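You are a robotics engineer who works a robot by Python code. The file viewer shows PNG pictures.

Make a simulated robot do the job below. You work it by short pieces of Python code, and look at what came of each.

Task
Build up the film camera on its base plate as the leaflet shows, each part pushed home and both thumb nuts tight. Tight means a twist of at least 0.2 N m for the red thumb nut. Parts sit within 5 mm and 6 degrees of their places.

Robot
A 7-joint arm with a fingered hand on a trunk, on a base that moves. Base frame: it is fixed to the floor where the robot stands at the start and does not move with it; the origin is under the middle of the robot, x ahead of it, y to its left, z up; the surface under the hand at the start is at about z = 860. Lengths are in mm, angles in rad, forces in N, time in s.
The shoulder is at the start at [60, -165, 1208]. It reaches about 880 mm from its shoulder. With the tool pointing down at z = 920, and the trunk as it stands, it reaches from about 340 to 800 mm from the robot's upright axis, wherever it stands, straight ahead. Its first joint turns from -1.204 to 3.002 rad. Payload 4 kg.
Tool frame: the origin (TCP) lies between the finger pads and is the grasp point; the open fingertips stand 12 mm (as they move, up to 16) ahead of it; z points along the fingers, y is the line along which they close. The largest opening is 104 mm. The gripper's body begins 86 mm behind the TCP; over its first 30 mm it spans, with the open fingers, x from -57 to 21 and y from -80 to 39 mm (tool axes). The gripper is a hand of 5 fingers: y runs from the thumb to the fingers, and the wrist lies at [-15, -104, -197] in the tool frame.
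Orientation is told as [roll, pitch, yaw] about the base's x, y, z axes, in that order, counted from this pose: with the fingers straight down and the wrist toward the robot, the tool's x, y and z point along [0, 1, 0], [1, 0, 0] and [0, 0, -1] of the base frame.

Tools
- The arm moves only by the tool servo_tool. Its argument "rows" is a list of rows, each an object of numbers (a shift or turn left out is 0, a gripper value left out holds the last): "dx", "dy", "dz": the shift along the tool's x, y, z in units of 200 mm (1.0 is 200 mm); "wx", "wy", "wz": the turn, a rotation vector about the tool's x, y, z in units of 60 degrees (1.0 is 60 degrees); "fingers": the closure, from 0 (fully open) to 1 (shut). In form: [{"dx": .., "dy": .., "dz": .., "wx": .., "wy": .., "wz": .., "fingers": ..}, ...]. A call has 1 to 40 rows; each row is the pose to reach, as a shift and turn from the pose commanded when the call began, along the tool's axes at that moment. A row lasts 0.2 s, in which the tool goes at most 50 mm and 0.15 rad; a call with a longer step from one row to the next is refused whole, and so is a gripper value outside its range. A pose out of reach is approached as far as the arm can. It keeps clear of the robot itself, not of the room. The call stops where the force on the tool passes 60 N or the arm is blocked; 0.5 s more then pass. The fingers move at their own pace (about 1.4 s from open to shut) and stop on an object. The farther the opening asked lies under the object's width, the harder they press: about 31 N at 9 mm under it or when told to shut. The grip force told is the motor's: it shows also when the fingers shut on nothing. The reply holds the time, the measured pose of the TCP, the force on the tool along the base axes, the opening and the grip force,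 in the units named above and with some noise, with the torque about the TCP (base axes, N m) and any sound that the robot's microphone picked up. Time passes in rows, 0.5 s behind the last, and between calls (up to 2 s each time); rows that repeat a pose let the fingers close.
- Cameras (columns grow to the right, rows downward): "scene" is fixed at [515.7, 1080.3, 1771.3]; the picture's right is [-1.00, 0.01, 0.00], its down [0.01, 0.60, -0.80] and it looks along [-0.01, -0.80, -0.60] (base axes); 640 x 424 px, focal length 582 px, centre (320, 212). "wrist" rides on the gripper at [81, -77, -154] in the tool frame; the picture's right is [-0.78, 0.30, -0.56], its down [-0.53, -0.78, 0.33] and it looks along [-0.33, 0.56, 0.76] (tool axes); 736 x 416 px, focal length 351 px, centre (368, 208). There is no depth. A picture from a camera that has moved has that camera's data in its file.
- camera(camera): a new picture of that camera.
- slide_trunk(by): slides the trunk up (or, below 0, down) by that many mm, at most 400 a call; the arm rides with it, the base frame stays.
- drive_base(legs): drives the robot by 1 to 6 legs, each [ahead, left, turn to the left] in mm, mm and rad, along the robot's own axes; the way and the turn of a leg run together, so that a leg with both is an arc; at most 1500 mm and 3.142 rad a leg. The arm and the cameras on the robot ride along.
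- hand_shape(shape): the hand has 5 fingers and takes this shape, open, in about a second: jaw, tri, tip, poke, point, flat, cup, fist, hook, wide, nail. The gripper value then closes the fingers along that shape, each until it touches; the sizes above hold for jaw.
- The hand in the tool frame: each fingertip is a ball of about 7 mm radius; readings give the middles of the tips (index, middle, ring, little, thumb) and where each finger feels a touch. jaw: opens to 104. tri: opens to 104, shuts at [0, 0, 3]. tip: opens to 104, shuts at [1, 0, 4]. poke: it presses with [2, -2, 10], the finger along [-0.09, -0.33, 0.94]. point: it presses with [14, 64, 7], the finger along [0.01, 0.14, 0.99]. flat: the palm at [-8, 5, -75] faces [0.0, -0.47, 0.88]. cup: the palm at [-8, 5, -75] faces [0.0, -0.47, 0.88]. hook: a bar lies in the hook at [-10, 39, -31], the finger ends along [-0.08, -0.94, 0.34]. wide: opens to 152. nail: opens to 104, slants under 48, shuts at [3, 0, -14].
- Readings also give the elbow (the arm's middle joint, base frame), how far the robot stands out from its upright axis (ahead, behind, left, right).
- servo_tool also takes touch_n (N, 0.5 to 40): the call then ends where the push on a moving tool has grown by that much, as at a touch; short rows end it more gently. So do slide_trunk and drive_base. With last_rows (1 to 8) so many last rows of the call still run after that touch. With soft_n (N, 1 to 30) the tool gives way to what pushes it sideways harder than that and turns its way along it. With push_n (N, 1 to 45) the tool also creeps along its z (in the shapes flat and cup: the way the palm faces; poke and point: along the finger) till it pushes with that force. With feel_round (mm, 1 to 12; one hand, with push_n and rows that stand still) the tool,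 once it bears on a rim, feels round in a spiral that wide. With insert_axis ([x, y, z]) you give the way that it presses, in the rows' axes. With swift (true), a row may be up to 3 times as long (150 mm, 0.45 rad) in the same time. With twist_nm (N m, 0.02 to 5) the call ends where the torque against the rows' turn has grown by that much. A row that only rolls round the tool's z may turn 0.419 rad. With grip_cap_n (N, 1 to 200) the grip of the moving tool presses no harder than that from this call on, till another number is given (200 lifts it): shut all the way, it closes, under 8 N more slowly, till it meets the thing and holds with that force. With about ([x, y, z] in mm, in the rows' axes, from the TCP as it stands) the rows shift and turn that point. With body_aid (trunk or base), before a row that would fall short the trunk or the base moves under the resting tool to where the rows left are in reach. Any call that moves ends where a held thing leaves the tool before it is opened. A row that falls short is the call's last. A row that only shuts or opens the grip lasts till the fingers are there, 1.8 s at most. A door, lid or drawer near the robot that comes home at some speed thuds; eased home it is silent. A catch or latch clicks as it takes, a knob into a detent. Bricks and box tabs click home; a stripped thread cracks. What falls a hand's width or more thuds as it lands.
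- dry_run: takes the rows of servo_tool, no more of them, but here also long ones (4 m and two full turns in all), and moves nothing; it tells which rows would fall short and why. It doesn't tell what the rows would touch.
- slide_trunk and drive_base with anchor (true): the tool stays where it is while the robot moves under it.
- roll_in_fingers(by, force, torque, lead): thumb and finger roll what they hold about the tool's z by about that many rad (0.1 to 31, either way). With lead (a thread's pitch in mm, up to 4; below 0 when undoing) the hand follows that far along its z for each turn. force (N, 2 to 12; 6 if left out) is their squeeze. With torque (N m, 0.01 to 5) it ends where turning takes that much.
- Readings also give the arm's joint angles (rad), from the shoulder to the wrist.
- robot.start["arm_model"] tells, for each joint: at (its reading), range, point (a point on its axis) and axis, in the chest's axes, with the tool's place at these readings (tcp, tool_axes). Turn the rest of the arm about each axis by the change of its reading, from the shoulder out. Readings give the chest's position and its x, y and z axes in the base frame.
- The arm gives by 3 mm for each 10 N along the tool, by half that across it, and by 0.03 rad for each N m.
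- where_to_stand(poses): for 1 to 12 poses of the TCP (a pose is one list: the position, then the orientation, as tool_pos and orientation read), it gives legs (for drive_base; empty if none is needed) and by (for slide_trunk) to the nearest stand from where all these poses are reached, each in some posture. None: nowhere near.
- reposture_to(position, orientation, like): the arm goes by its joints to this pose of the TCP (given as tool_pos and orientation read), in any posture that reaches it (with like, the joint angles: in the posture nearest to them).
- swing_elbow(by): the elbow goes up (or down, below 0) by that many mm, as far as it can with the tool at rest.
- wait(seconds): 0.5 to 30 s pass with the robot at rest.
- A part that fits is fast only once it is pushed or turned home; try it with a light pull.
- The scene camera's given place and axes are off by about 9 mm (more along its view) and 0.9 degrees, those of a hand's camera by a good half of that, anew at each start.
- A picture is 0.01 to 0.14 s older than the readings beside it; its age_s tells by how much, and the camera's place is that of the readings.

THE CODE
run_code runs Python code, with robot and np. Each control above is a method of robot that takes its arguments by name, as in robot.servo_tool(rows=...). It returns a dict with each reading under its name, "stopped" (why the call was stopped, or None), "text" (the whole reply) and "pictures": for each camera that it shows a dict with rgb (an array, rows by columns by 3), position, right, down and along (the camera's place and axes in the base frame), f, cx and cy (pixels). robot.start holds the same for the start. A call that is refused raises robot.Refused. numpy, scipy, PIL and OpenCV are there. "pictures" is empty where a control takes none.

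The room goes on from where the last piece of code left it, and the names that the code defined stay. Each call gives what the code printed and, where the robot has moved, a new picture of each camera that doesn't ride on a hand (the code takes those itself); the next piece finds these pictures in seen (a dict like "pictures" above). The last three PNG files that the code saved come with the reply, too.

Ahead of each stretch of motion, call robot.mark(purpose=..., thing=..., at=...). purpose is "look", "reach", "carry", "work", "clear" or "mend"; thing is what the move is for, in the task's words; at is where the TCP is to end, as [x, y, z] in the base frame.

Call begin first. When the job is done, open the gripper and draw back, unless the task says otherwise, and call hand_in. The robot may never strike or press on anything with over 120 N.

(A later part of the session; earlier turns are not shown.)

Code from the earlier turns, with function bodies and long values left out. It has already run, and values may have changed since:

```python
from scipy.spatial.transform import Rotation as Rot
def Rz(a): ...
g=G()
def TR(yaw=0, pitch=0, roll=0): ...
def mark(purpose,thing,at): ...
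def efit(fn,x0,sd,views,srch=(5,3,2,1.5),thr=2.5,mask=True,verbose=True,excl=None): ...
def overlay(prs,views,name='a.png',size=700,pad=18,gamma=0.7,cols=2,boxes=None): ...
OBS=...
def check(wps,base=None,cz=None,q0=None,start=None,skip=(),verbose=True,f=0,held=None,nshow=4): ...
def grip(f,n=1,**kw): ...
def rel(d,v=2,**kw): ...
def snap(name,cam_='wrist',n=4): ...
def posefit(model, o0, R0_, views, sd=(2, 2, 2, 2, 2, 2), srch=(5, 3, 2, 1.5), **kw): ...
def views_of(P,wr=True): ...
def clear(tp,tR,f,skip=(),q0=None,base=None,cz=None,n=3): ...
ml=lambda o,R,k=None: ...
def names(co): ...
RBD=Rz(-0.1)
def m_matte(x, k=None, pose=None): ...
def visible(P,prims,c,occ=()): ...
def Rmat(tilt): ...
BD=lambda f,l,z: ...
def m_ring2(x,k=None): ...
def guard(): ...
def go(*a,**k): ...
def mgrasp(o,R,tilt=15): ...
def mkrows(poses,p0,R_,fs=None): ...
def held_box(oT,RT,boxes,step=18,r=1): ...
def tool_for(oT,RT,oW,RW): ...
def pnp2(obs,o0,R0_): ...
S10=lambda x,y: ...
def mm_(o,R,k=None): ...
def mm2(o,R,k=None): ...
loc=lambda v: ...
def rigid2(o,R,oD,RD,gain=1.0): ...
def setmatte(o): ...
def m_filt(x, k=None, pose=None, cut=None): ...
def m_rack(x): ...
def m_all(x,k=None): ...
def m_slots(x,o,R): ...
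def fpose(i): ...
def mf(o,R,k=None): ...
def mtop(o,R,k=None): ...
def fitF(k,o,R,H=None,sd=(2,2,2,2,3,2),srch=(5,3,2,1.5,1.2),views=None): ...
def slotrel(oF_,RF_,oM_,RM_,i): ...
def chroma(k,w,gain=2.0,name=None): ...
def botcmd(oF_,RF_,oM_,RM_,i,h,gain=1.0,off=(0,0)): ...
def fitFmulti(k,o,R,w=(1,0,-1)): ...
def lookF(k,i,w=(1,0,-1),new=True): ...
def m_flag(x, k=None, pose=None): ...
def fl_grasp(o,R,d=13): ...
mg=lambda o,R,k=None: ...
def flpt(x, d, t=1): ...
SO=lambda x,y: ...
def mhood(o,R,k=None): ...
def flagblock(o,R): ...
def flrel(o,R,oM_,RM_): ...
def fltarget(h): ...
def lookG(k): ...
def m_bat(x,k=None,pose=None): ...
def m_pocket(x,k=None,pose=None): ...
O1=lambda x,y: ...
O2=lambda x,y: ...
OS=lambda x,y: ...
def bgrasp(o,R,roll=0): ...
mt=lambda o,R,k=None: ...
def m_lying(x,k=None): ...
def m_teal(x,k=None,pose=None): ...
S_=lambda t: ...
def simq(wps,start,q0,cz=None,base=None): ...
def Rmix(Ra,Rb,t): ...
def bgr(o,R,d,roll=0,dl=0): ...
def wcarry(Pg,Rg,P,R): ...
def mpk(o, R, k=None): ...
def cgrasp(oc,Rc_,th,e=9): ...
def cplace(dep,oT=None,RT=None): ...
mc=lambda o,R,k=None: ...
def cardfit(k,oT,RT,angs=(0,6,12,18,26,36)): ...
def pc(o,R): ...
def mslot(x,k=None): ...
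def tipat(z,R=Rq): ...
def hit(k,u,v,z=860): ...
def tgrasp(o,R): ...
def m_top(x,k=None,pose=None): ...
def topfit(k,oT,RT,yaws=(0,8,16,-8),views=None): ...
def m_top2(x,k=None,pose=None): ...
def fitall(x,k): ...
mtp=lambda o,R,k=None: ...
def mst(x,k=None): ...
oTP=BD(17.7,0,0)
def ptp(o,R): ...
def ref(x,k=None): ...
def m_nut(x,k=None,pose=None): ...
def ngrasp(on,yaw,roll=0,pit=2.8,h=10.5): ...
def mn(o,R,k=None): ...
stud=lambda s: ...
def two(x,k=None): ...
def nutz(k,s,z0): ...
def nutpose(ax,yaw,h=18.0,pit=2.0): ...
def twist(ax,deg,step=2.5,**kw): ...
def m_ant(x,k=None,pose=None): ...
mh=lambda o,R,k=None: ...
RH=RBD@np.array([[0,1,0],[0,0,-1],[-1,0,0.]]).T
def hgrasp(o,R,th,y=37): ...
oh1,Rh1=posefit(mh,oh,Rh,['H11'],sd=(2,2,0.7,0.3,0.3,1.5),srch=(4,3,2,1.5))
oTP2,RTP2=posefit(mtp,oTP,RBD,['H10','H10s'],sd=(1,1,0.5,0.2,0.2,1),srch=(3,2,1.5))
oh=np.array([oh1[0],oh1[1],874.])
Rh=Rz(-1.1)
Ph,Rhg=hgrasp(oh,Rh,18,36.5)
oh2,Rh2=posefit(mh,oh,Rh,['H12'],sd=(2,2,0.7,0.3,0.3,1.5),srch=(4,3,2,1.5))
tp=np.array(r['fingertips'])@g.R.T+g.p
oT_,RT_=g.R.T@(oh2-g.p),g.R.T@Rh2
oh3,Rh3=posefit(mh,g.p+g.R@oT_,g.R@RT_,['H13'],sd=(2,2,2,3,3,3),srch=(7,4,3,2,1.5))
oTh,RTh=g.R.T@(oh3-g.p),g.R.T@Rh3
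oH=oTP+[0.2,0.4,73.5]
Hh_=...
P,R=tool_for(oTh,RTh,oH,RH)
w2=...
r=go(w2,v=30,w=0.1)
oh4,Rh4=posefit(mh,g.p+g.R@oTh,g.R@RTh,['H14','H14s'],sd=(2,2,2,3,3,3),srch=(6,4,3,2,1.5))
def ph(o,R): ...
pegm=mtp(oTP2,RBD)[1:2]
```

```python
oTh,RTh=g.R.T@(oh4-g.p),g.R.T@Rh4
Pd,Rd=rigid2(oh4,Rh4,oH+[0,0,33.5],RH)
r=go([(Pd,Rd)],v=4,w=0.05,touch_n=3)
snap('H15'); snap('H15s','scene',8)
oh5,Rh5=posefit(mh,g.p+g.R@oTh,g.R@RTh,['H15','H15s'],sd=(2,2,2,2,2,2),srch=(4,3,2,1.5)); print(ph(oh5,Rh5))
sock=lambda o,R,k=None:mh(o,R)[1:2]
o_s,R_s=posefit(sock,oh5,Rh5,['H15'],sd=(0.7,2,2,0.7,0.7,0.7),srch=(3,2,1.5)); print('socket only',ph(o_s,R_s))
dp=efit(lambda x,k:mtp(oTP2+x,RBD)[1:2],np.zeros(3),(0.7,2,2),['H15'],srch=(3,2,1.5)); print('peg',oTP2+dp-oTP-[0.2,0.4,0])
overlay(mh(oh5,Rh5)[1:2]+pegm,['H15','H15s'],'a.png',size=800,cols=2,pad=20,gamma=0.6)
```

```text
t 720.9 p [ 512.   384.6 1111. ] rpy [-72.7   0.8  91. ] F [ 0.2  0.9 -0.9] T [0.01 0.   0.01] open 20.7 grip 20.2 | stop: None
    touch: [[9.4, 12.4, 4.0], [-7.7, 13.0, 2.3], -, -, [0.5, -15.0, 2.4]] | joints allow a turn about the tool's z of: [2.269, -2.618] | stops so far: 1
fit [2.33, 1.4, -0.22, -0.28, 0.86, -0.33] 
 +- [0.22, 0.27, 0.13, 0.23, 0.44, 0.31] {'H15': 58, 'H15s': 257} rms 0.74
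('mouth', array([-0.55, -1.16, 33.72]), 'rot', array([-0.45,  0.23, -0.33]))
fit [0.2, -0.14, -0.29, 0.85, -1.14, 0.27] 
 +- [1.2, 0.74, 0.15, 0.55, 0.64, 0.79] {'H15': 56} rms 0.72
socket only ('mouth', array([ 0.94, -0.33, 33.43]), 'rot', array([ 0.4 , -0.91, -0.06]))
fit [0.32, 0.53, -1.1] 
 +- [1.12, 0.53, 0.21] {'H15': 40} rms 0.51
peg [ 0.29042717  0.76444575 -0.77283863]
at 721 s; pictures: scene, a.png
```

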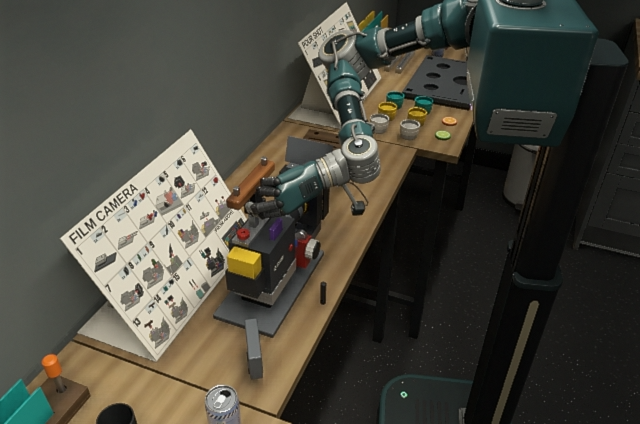

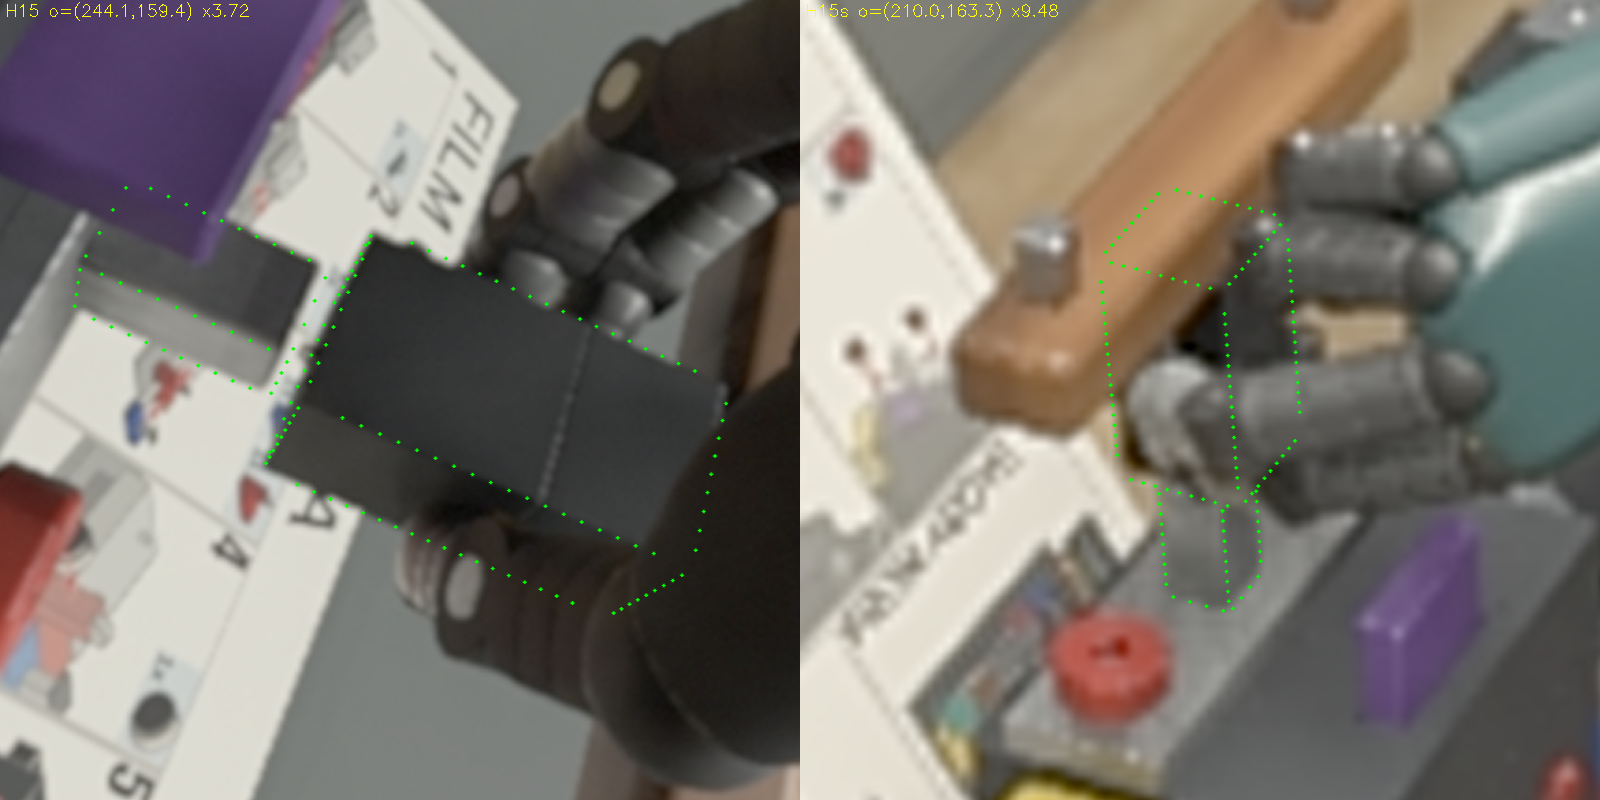

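```python
oTh,RTh=g.R.T@(oh5-g.p),g.R.T@Rh5; p0=g.cp.copy()
r=go([(p0+[0.1,1.2,-2.5],g.cR),(p0+[0.1,1.2,-37],g.cR)],v=2.8,rnd=1,ease=False,touch_n=4.5)
print(ph(g.p+g.R@oTh,g.R@RTh),r.get('touch'))
snap('H16'); snap('H16s','scene',8)
oh6,Rh6=posefit(mh,g.p+g.R@oTh,g.R@RTh,['H16','H16s'],sd=(2,2,2,2,2,2),srch=(4,3,2,1.5)); print(ph(oh6,Rh6))
overlay(mh(oh6,Rh6)+pegm,['H16','H16s'],'a.png',size=800,cols=2,pad=10,gamma=0.6)
```

```text
t 722.2 p [ 513.9  387.2 1106.6] rpy [-72.1   0.9  91.1] F [-0.4  0.2 -2.6] T [ 0.02 -0.    0.  ] open 20.6 grip 19.9 | stop: stopped in row 4: the force on the tool changed by as much as was asked; the commanded pose now lies on the row's line, as far along as the tool got
    touch: [[9.2, 13.2, 3.6], [-8.8, 12.7, 3.1], -, -, [0.3, -14.9, 2.3]] | joints allow a turn about the tool's z of: [2.269, -2.618] | stops so far: 1 | stopped in row 4: the force on the tool changed by as much as was asked; the commanded pose now lies on the row's line, as far along as the tool got
('mouth', array([ 0.99,  1.39, 29.29]), 'rot', array([-0.58,  0.8 , -0.17])) [[9.2, 13.2, 3.6], [-8.8, 12.7, 3.1], None, None, [0.3, -14.9, 2.3]]
fit [-2.8, -1.75, 0.14, 1.03, -1.37, 0.31] 
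 +- [0.24, 0.29, 0.13, 0.26, 0.44, 0.32] {'H16': 63, 'H16s': 257} rms 0.73
('mouth', array([-0.24,  0.82, 29.42]), 'rot', array([ 0.45, -0.57,  0.14]))
at 722 s; pictures: scene, a.png
```

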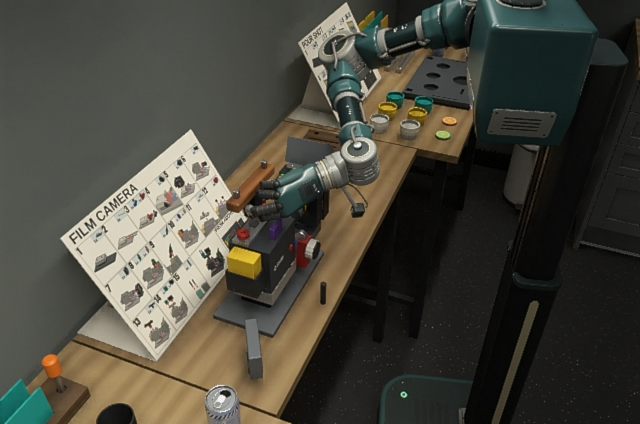

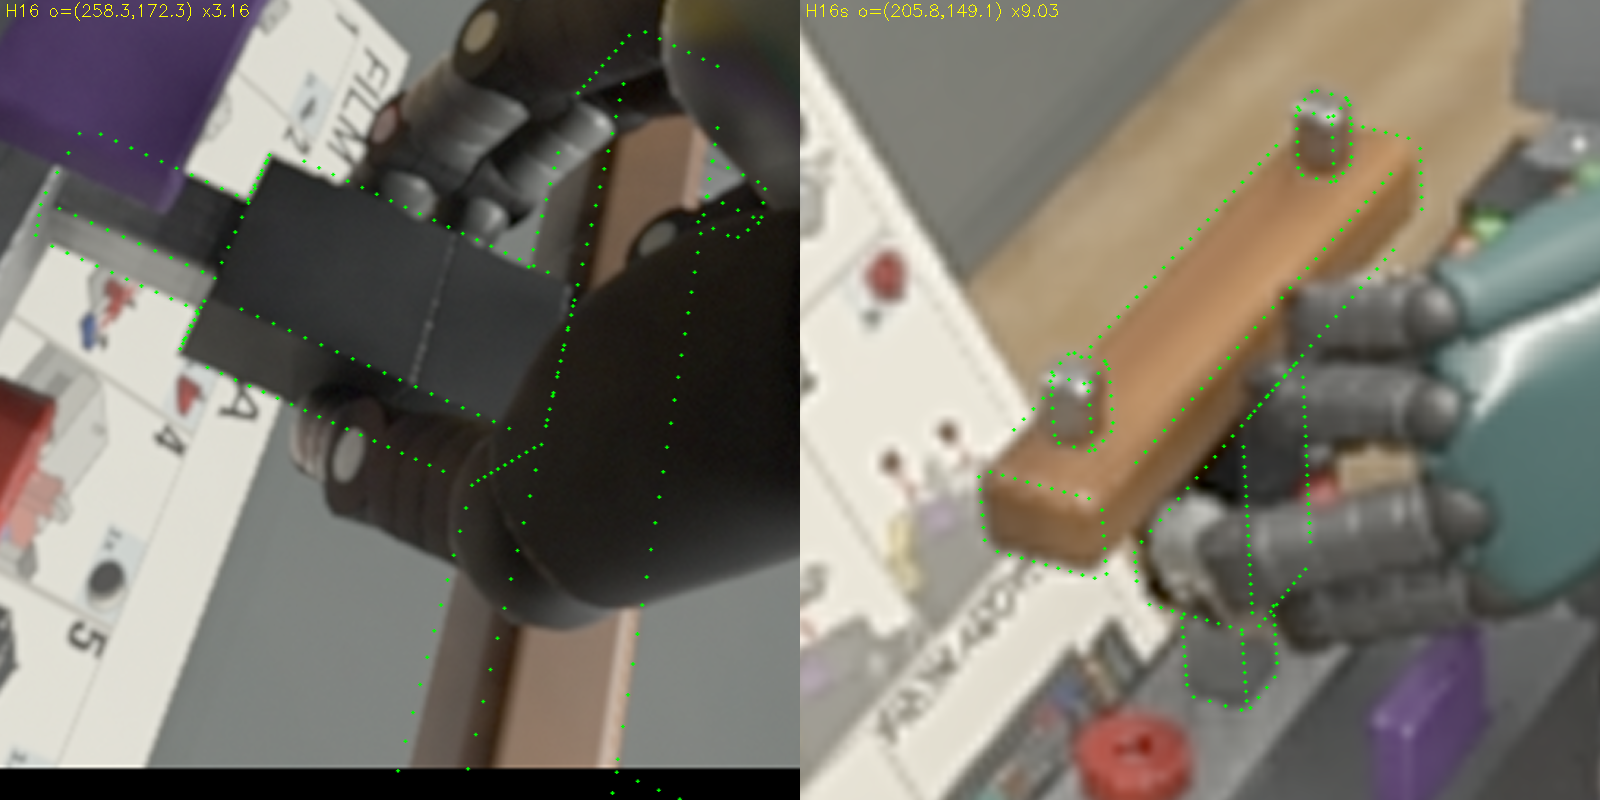

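```python
oTh,RTh=g.R.T@(oh6-g.p),g.R.T@Rh6
r=rel([0,-0.2,-33],v=2.5,touch_n=6)
print(ph(g.p+g.R@oTh,g.R@RTh))
snap('H17'); snap('H17s','scene',8)
oh7,Rh7=posefit(mh,g.p+g.R@oTh,g.R@RTh,['H17','H17s'],sd=(2,2,2,2,2,2),srch=(4,3,2,1.5)); print(ph(oh7,Rh7))
overlay(mh(oh7,Rh7)+pegm,['H17','H17s'],'a.png',size=800,cols=2,pad=10,gamma=0.6)
```

```text
t 725.9 p [ 514.6  386.  1077.5] rpy [-72.4   0.5  91.1] F [-0.7  0.1  2.1] T [ 0.06 -0.02 -0.02] open 20.7 grip 20.0 | stop: stopped in row 14: the force on the tool changed by as much as was asked; the commanded pose now lies on the row's line, as far along as the tool got
    touch: [[9.5, 12.6, 3.3], [-8.7, 12.5, 4.7], -, -, [0.6, -14.9, 3.3]] | joints allow a turn about the tool's z of: [2.269, -2.618] | stops so far: 1 | stopped in row 14: the force on the tool changed by as much as was asked; the commanded pose now lies on the row's line, as far along as the tool got
    tips [9.4, 17.0, 4.5] [0.1, -20.9, 3.0] [[9.5, 12.6, 3.3], [-8.7, 12.5, 4.7], None, None, [0.6, -14.9, 3.3]]
('mouth', array([ 0.62, -0.19,  0.32]), 'rot', array([ 0.86, -0.85,  0.09]))
fit [0.44, 1.34, 0.18, -0.98, 1.92, 0.43] 
 +- [0.23, 0.29, 0.15, 0.26, 0.44, 0.31] {'H17': 47, 'H17s': 256} rms 0.75
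('mouth', array([-1.13,  0.02,  0.51]), 'rot', array([-0.12,  1.07,  0.52]))
at 726 s; pictures: scene, a.png
```

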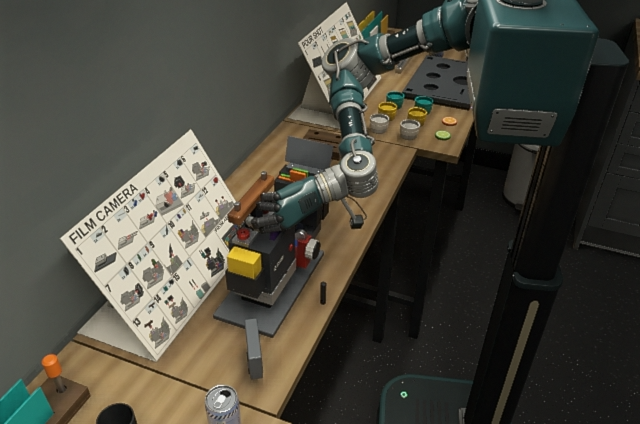

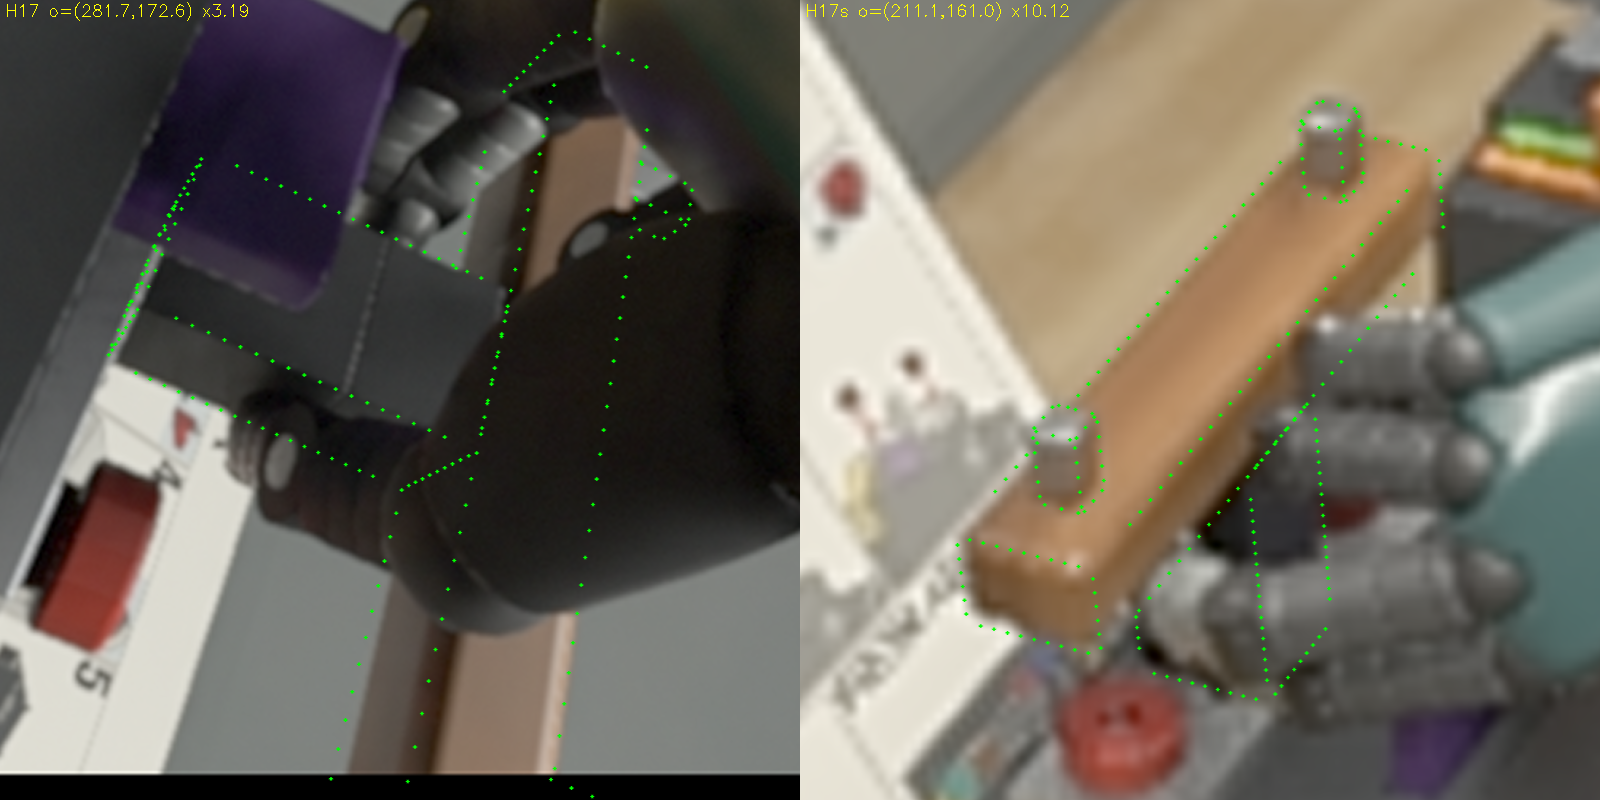

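```python
mark('work','handle',g.cp+[0,0,-2])
r=rel([0,0,-5],v=1.2,touch_n=12)
print(ph(g.p+g.R@oTh,g.R@RTh))
vs=[v for v in views_of(np.array([510,-95,900.])) if v[3]=='' and v[2]<420]; print(vs)
vm=[v for v in views_of(np.array([430,575,910.])) if v[3]=='' and v[2]<520]; print(vm)
```

```text
t 727.1 p [ 513.8  387.9 1075.9] rpy [-72.8   0.5  91.1] F [1.  2.3 8.5] T [ 0.1  -0.06  0.03] open 21.4 grip 19.7 | stop: None
    touch: [[8.7, 13.6, 4.0], [-7.7, 13.5, 4.8], -, -, [0.0, -15.1, 2.7]] | joints allow a turn about the tool's z of: [2.269, -2.793] | stops so far: 1
    tips [9.4, 17.0, 4.5] [0.1, -20.9, 3.0] [[8.7, 13.6, 4.0], [-7.7, 13.5, 4.8], None, None, [0.0, -15.1, 2.7]]
('mouth', array([ 0.02,  1.78, -1.26]), 'rot', array([ 0.92, -1.25,  0.1 ]))
[('W0', [5.0, 175.0], 398, ''), ('F1', [192.0, 195.0], 196, ''), ('Y1', [421.0, 262.0], 357, ''), ('Y2', [451.0, 250.0], 330, ''), ('Y3', [429.0, 260.0], 349, ''), ('Y4', [411.0, 282.0], 358, ''), ('G1', [68.0, 371.0], 286, ''), ('G2', [53.0, 366.0], 257, ''), ('G3', [53.0, 366.0], 257, ''), ('H1', [23.0, 356.0], 292, ''), ('H3', [1.0, 350.0], 266, ''), ('J1', [412.0, 265.0], 315, ''), ('J2', [446.0, 253.0], 289, ''), ('T2', [465.0, 149.0], 357, ''), ('E1', [181.0, 377.0], 167, ''), ('E2', [210.0, 379.0], 122, ''), ('E3', [189.0, 382.0], 147, '')]
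[('B1', [193.0, 52.0], 336, ''), ('U1', [190.0, 215.0], 198, ''), ('T15', [72.0, 317.0], 317, ''), ('T16', [47.0, 314.0], 296, ''), ('T17', [53.0, 316.0], 255, ''), ('T18', [51.0, 317.0], 248, ''), ('C15', [396.0, 184.0], 431, ''), ('D0', [308.0, 182.0], 472, ''), ('E4', [41.0, 249.0], 334, ''), ('E5', [41.0, 246.0], 324, ''), ('E6', [39.0, 242.0], 319, ''), ('E7', [41.0, 241.0], 319, ''), ('E8', [41.0, 238.0], 317, ''), ('E9', [122.0, 185.0], 327, ''), ('E10', [104.0, 174.0], 330, ''), ('E11', [106.0, 174.0], 329, ''), ('E12', [29.0, 253.0], 312, ''), ('F16', [57.0, 78.0], 377, ''), ('F17', [54.0, 72.0], 372, '')]
at 727 s; pictures: scene
```

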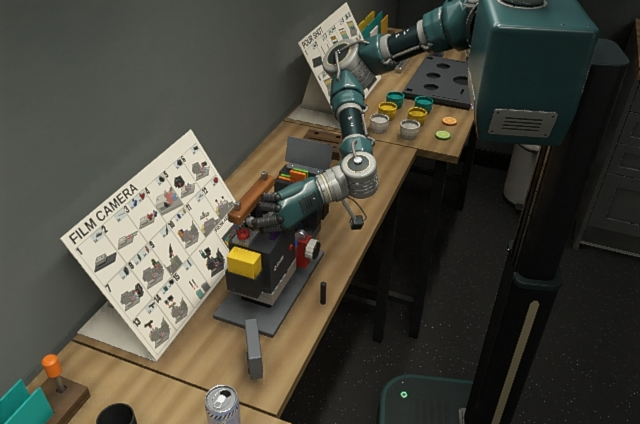

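```python
r=rel([0,-0.8,-4],v=1.3,touch_n=10)
print(ph(g.p+g.R@oTh,g.R@RTh))
x0=np.array([510,-95,0,55,28,55,18,14.])
overlay(m_teal(x0),['F1','Y2','J2','E1','G2','T2'],'a.png',size=520,cols=3,pad=14,gamma=0.6)
pl=[('box',np.array([430,577,860.]),Rz(22),[-12,-48,0],[12,48,85])]
overlay(pl,['U1','T16','E10','D0','B1','H10s'],'b.png',size=520,cols=3,pad=14,gamma=0.6)
```

```text
t 728.2 p [ 513.9  388.1 1075.9] rpy [-73.    0.4  91.1] F [-0.7  1.9 14.3] T [ 0.12 -0.05 -0.03] open 21.3 grip 19.4 | stop: None
    touch: [[7.7, 12.9, 2.5], [-7.5, 13.2, 4.1], -, -, [-2.9, -15.0, 3.5]] | joints allow a turn about the tool's z of: [2.269, -2.793] | stops so far: 1
    tips [7.8, 17.5, 3.4] [-1.8, -19.4, 2.6] [[7.7, 12.9, 2.5], [-7.5, 13.2, 4.1], None, None, [-2.9, -15.0, 3.5]]
('mouth', array([ 0.28,  1.99, -1.26]), 'rot', array([ 0.99, -1.48,  0.16]))
at 728 s; pictures: scene, a.png, b.png
```

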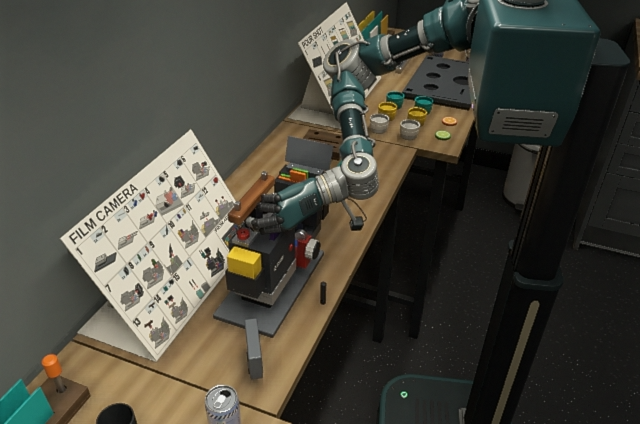

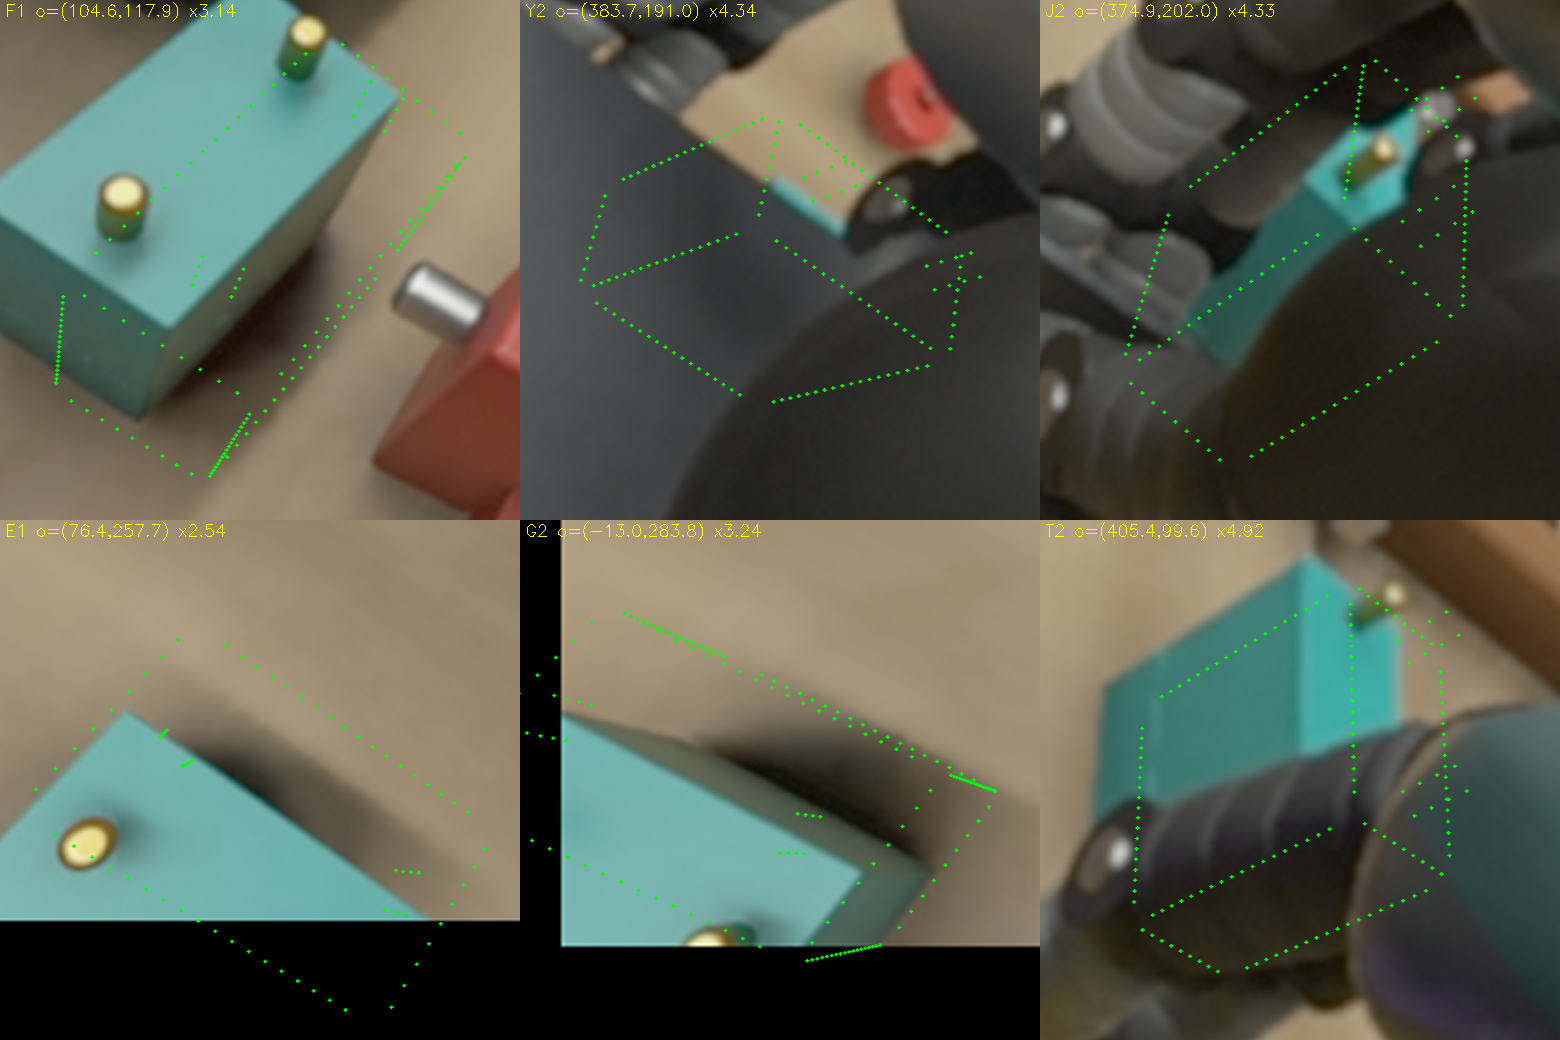

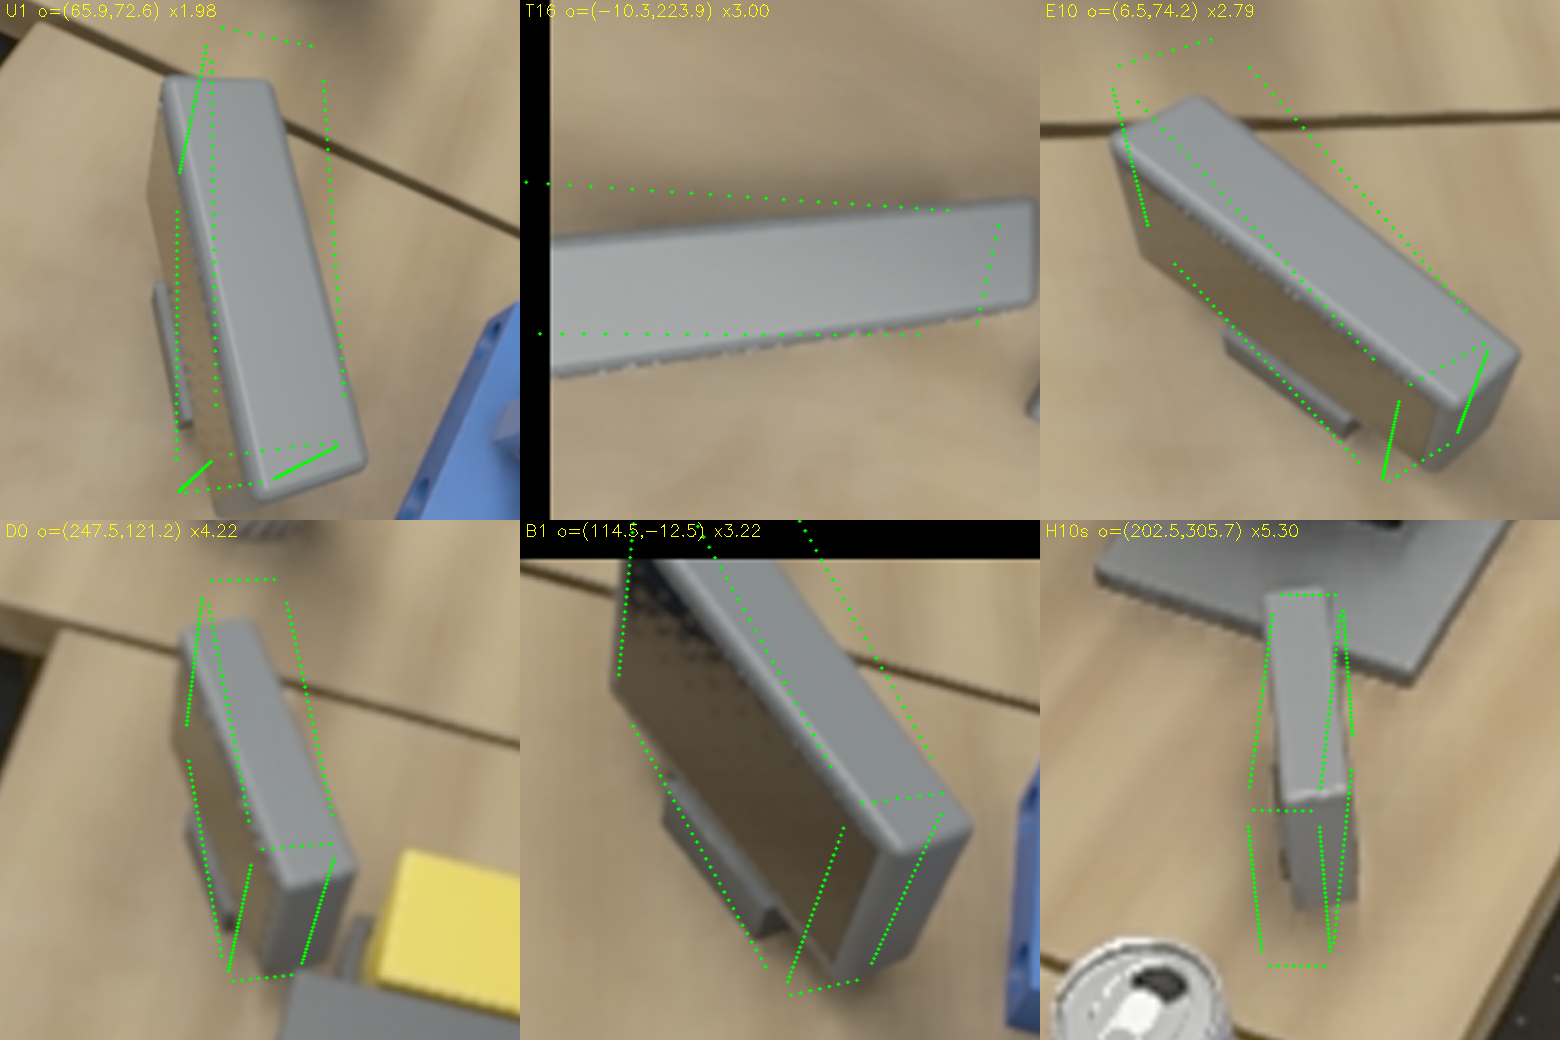

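```python
def px(o,sc,x,y): return (o[0]+x/sc,o[1]+y/sc)
b=hit('F1',*px((104.6,117.9),3.14,138,418)); print(b.round(1))
for z in (910,915,920,925): print(z,hit('F1',*px((104.6,117.9),3.14,170,330),z).round(1),hit('F1',*px((104.6,117.9),3.14,400,93),z).round(1),hit('G2',*px((-13,283.8),3.24,342,353),z).round(1),hit('T2',*px((405.4,99.6),4.92,268,36),z).round(1))
print(hit('G2',*px((-13,283.8),3.24,412,352)).round(1),hit('T2',*px((405.4,99.6),4.92,65,168)).round(1))
for z in (930,935): print(hit('F1',*px((104.6,117.9),3.14,122,192),z).round(1),hit('F1',*px((104.6,117.9),3.14,307,32),z).round(1),hit('T2',*px((405.4,99.6),4.92,354,74),z).round(1))
for z in (935,940,945,950):
    print(z,[hit('U1',*px((65.9,72.6),1.98,x,y),z).round(1)[:2] for x,y in [(163,76),(272,80),(370,468),(258,503)]],[hit('E10',*px((6.5,74.2),2.79,x-1040,y),z).round(1)[:2] for x,y in [(1108,138),(1200,92),(1524,354),(1458,410)]])
```

```text
[ 508.7 -119.3  860. ]
910 [ 508.9 -118.8  910. ] [509.6 -65.2 910. ] [ 508. -121.  910.] [489.9 -61.5 910. ]
915 [ 509.5 -120.3  915. ] [510.2 -68.3 915. ] [ 508.4 -122.   915. ] [483.8 -68.9 915. ]
920 [ 510.1 -121.8  920. ] [510.8 -71.3 920. ] [ 508.9 -123.   920. ] [477.7 -76.2 920. ]
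925 [ 510.7 -123.3  925. ] [511.4 -74.4 925. ] [ 509.3 -124.   925. ] [471.5 -83.6 925. ]
[ 508.2 -121.2  860. ] [484.6 -68.6 860. ]
[ 496.2 -113.7  930. ] [497.2 -78.7 930. ] [489.1 -84.5 930. ]
[ 497.3 -115.6  935. ] [498.3 -81.8 935. ] [482.2 -92.1 935. ]
935 [array([396.4, 605.6]), array([416.3, 617.8]), array([468. , 534.7]), array([448.2, 522.6])] [array([397.8, 604.9]), array([416.7, 616.9]), array([467.7, 534.9]), array([448.8, 523.2])]
940 [array([397.3, 602.5]), array([416.6, 614.3]), array([466.7, 533.8]), array([447.6, 522.1])] [array([397.8, 601.9]), array([416.3, 613.6]), array([466.4, 533.1]), array([447.9, 521.6])]
945 [array([398.2, 599.4]), array([416.9, 610.8]), array([465.4, 533. ]), array([446.9, 521.6])] [array([397.8, 598.8]), array([416. , 610.3]), array([465.2, 531.3]), array([447. , 520.1])]
950 [array([399.1, 596.3]), array([417.2, 607.4]), array([464.1, 532.1]), array([446.2, 521.1])] [array([397.8, 595.8]), array([415.7, 607.1]), array([463.9, 529.6]), array([446. , 518.5])]
at 728 s; pictures: none, as the robot has not moved
```

```python
def m_teal(x,k=None,pose=None):
    f,l,yaw,L,w,h,ps,ph,pr=x; o,R=(np.array([f,l,860.]),Rz(yaw)) if pose is None else pose
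    P=[('box',o,R,[-w/2,-L/2,0],[w/2,L/2,h])]
    for s in(-1,1): P+=[('sil',o+R@[0,s*ps,h],o+R@[0,s*ps,h+ph],pr),('circ',o+R@[0,s*ps,h+ph],R[:,2],pr)]
    return P
xte=efit(m_teal,np.array([495.5,-94.5,-0.7,52,28,54,17.5,14,3]),(2,2,2,2,2,3,1,2,0.5),['F1','J2','E1','E2','G2','T2','T11','T12'],srch=(9,6,4,3,2))
overlay(m_teal(xte),['F1','J2','E1','G2','T2','H10s'],'a.png',size=520,cols=3,pad=14,gamma=0.6)
def m_mon(x,k=None,pose=None):
    f,l,yaw,L,w,h,fl,fw,fh,fo=x; o,R=(np.array([f,l,860.]),Rz(yaw)) if pose is None else pose
    return [('box',o,R,[-w/2,-L/2,fh],[w/2,L/2,h]),('box',o,R,[fo-fw/2,-fl/2,0],[fo+fw/2,fl/2,fh])]
xmo=efit(m_mon,np.array([432,568,32,95,22,79,50,30,16,0]),(2,2,2,2,2,4,6,4,5,1),['U1','T16','E10','D0','B1','H10s','E5','C15'],srch=(9,6,4,3,2))
overlay(m_mon(xmo),['U1','T16','E10','D0','B1','H10s'],'b.png',size=520,cols=3,pad=14,gamma=0.6)
```

```text
fit [495.88, -94.19, -1.86, 51.05, 27.26, 54.64, 17.81, 10.81, 1.9] 
 +- [0.06, 0.07, 0.17, 0.19, 0.14, 0.23, 0.09, 0.38, 0.05] {'F1': 173, 'J2': 7, 'E1': 33, 'E2': 33, 'G2': 76, 'T2': 94, 'T11': 9, 'T12': 0} rms 0.90
fit [431.63, 567.21, 32.16, 94.15, 21.71, 79.24, 39.29, 28.33, 18.67, 0.92] 
 +- [0.07, 0.12, 0.1, 0.24, 0.1, 0.24, 0.47, 0.59, 0.39, 0.3] {'U1': 206, 'T16': 63, 'E10': 197, 'D0': 209, 'B1': 182, 'H10s': 210, 'E5': 158, 'C15': 160} rms 0.76
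at 728 s; pictures: a.png, b.png
```

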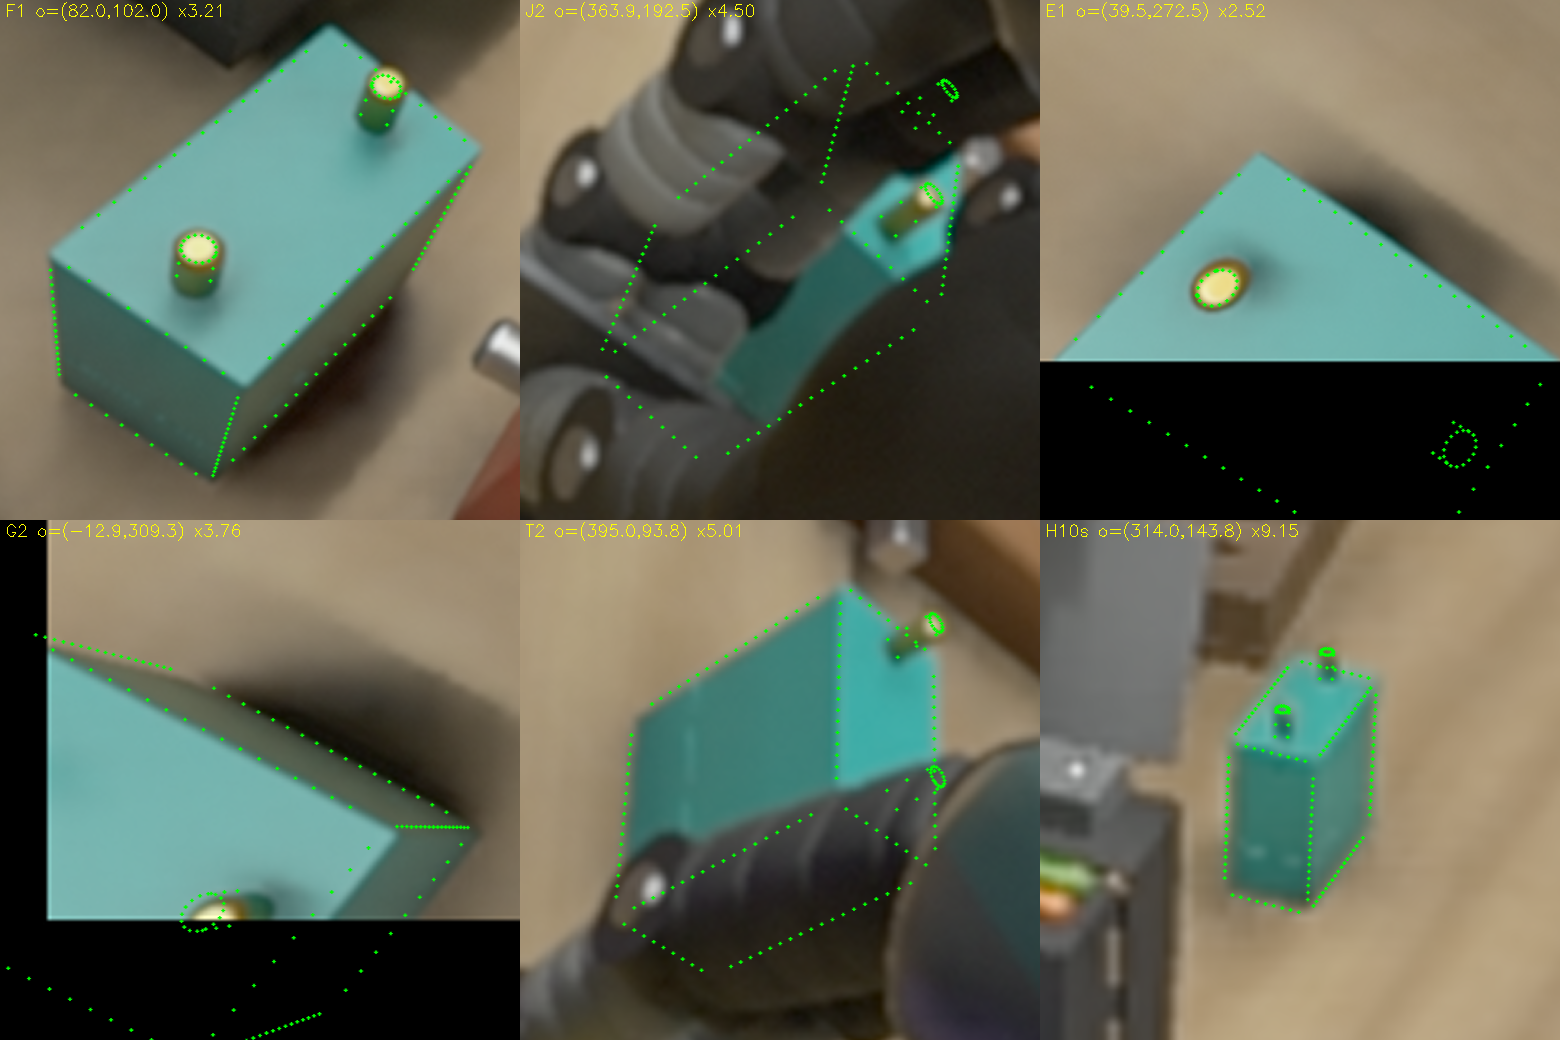

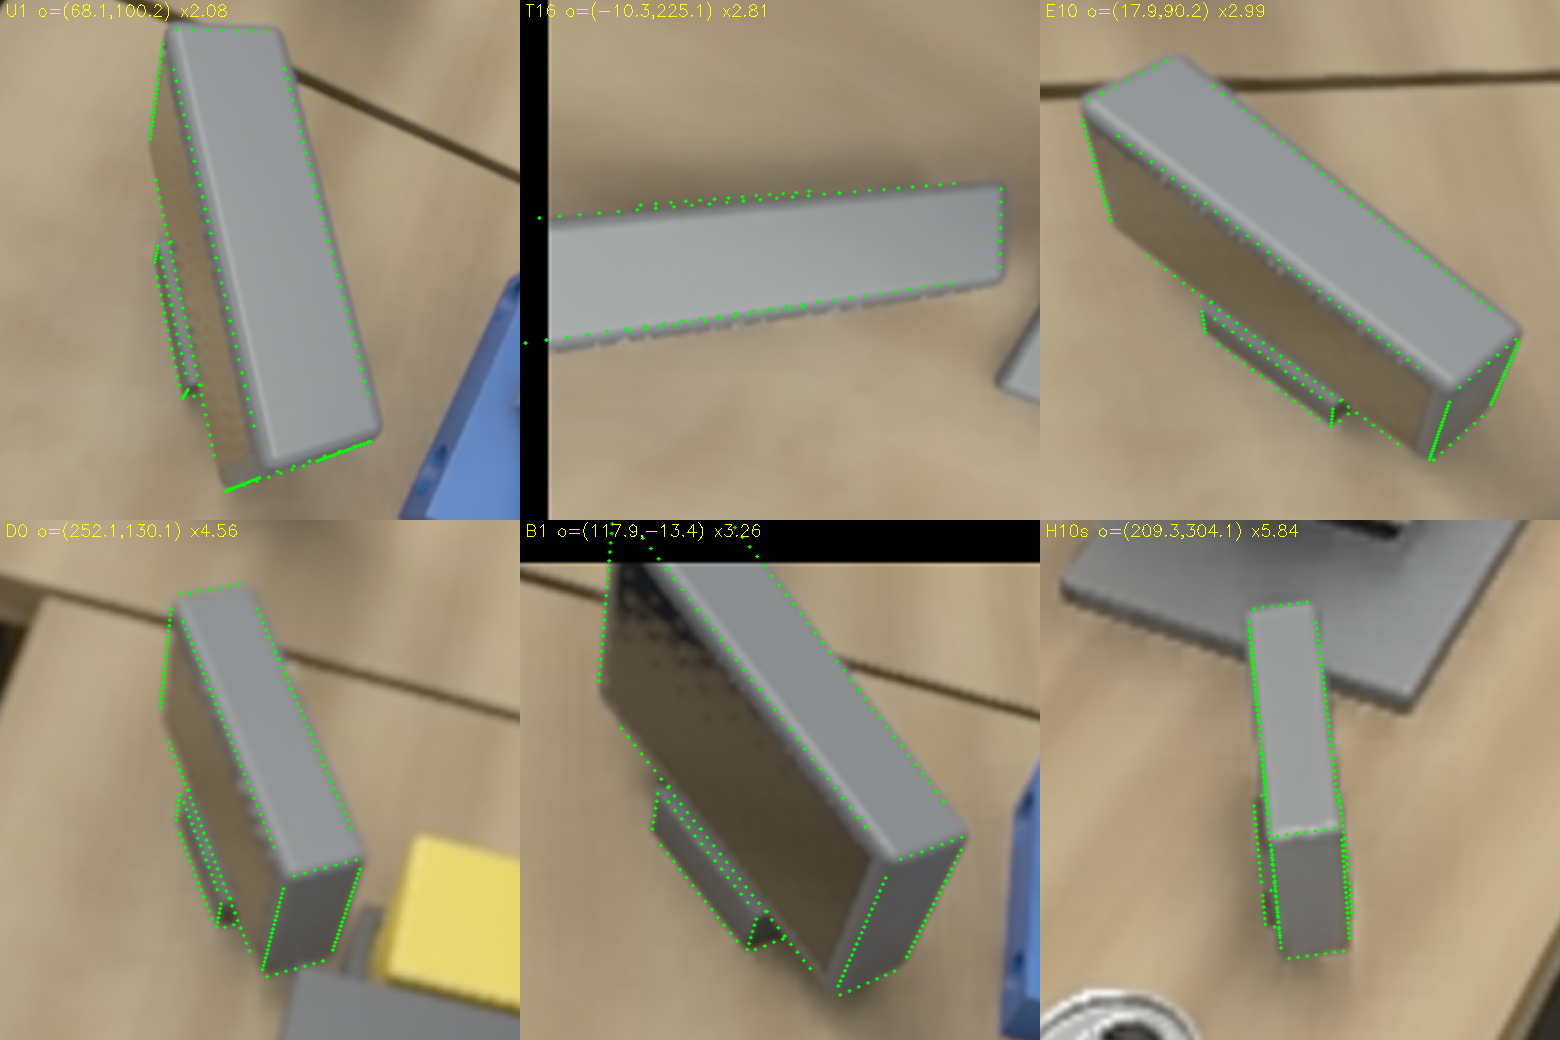

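```python
oHf,RHf=oH+[0,0,0],RH
OBS['handle']=(oHf,RHf,[-74,-10,-14],[74,10,14]); OBS['socket']=(oHf,RHf,[-14,10,-14],[14,65.5,14]); OBS.pop('peg')
pegR=oHf+RBD@[0,55,10]; pegF=oHf+RBD@[0,-55,10]
OBS['pegR']=(pegR,RBD,[-4.5,-4.5,0],[4.5,4.5,17]); OBS['pegF']=(pegF,RBD,[-4.5,-4.5,0],[4.5,4.5,17])
xte[3:9]=[51.5,27.6,54.8,17.9,11,2.4]
ote=np.array([xte[0],xte[1],860.]); Rte=Rz(xte[2])
OBS['teal']=(ote,Rte,[-14,-26,0],[14,26,55]); OBS['tealp']=(ote,Rte,[-3,-21,55],[3,21,66])
omo=np.array([xmo[0],xmo[1],860.]); Rmo=Rz(xmo[2]); OBS['mon']=(omo,Rmo,[-14,-48,0],[14,48,80])
def bgrip(o,R,h,yaw,roll,pit=1.5): 
    Rt=R@TR(yaw,pit,roll); return o+R@[0,0,h]-Rt@[0,-1,3.4],Rt
for yaw,roll,f in [(0,0,.53),(0,15,.53),(0,25,.53),(90,-30,.3),(90,-45,.3),(90,-60,.3)]:
    P0,R0_=bgrip(ote,Rte,36,yaw,roll); P1,R1=bgrip(pegR,RBD,36,yaw,roll)
    qa=clear(P0,R0_,f,skip=('teal',),q0=[0.2,1.1,-0.8,2.0,0,-0.6,1.2-yaw/75])
    w=[(P0+[0,0,120],R0_),(np.array([540,100,1260]),R1),(P1+[0,-60,70],R1),(P1+[0,0,25],R1),(P1,R1)]
    q,inf=simq(w,(P0,R0_),qa[0])
    print((yaw,roll),qa,'\n     ',{k:float(v) for k,v in inf.items()},clear(P1,R1,f,q0=q))
```

```text
(0, 0) (array([-0.19514558,  1.25067156, -0.69565478,  1.94938132, -0.05528788,
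       -0.76124514,  1.60360806]), np.float64(0.0), np.float64(0.56), [[(10, 'tealp'), (28, 'table'), (78, 'rack')], [(51, 'tealp'), (108, 'table'), (131, 'flag')]]) 
      {'err': 0.0, 'm': 0.02, 'j': 6.0, 'step': 0.19, 'q2': 1.63, 'q6': 0.76, 'n': 25.0} (array([ 1.21177339, -0.03688704, -1.34981391,  1.58368049,  0.5153964 ,
       -1.88464765,  1.61056631]), np.float64(0.0), np.float64(0.12), [[(24, 'pegR'), (32, 'handle'), (59, 'socket')], [(97, 'pegR'), (111, 'handle'), (112, 'flag')]])
(0, 15) (array([-0.3893574 ,  1.28678418, -0.52478915,  1.85521481, -0.17511503,
       -0.39520313,  1.87255318]), np.float64(0.0), np.float64(0.66), [[(11, 'tealp'), (26, 'table'), (62, 'rack')], [(47, 'tealp'), (100, 'table'), (114, 'rack')]]) 
      {'err': 0.976, 'm': 0.02, 'j': 1.0, 'step': 0.31, 'q2': 2.55, 'q6': 0.4, 'n': 25.0} (array([-1.13192   ,  2.54563   ,  1.1454456 ,  2.01083853,  0.9138095 ,
       -1.29510871,  2.44038175]), np.float64(0.976), np.float64(0.02), [[(24, 'pegR'), (31, 'handle'), (58, 'socket')], [(95, 'pegR'), (102, 'pegF'), (103, 'handle')]])
(0, 25) (array([-0.54250373,  1.21226651, -0.32408768,  1.76020444, -0.2426751 ,
       -0.1426869 ,  1.95976852]), np.float64(0.0), np.float64(0.61), [[(15, 'tealp'), (25, 'table'), (53, 'rack')], [(46, 'tealp'), (91, 'table'), (102, 'rack')]]) 
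      {'err': 0.897, 'm': 0.02, 'j': 1.0, 'step': 0.73, 'q2': 2.55, 'q6': 0.14, 'n': 25.0} (array([-1.13192   ,  2.54563   ,  1.09276359,  2.05861675,  0.74243736,
       -1.18963393,  2.60215375]), np.float64(0.897), np.float64(0.02), [[(24, 'pegR'), (29, 'handle'), (57, 'socket')], [(87, 'pegF'), (93, 'handle'), (93, 'pegR')]])
(90, -30) (array([-0.24197509,  1.34827168, -0.69754102,  1.71503381, -0.07863588,
        0.21924478,  0.1981706 ]), np.float64(0.0), np.float64(0.8), [[(11, 'tealp'), (24, 'table'), (65, 'rack')], [(48, 'tealp'), (102, 'table'), (117, 'rack')]]) 
      {'err': 0.819, 'm': 0.02, 'j': 1.0, 'step': 0.62, 'q2': 2.55, 'q6': 0.03, 'n': 25.0} (array([-1.13192   ,  2.54563   ,  1.0834258 ,  2.01295935,  0.62944692,
       -0.78227284,  0.87394321]), np.float64(0.819), np.float64(0.02), [[(27, 'handle'), (34, 'pegR'), (47, 'socket')], [(95, 'pegR'), (104, 'handle'), (105, 'pegF')]])
(90, -45) (array([-0.66835223,  0.97695821, -0.07953582,  1.71700889, -0.60051245,
        0.27914247,  0.2506844 ]), np.float64(0.0), np.float64(0.48), [[(11, 'tealp'), (22, 'table'), (65, 'rack')], [(52, 'tealp'), (68, 'table'), (124, 'rack')]]) 
      {'err': 1.553, 'm': 0.02, 'j': 1.0, 'step': 0.51, 'q2': 2.55, 'q6': 0.18, 'n': 25.0} (array([-1.13192   ,  2.54563   ,  1.58229612,  2.26082339, -2.48572465,
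        1.66742946,  2.98197   ]), np.float64(1.553), np.float64(0.02), [[(27, 'handle'), (34, 'pegR'), (47, 'socket')], [(92, 'pegR'), (98, 'handle'), (102, 'pegF')]])
(90, -60) (array([-0.65617644,  0.54195983,  0.20500344,  1.64248333, -0.9027079 ,
        0.53987433,  0.06982954]), np.float64(0.0), np.float64(0.5), [[(15, 'tealp'), (21, 'table'), (65, 'rack')], [(29, 'table'), (58, 'tealp'), (130, 'rack')]]) 
      {'err': 1.208, 'm': 0.02, 'j': 1.0, 'step': 0.52, 'q2': 2.55, 'q6': 0.06, 'n': 25.0} (array([-1.13192   ,  2.54563   ,  0.99580413,  2.25485274,  0.12758546,
       -1.50823354,  0.98886075]), np.float64(1.208), np.float64(0.02), [[(27, 'handle'), (34, 'pegR'), (47, 'socket')], [(89, 'pegR'), (91, 'handle'), (99, 'pegF')]])
at 728 s; pictures: none, as the robot has not moved
```

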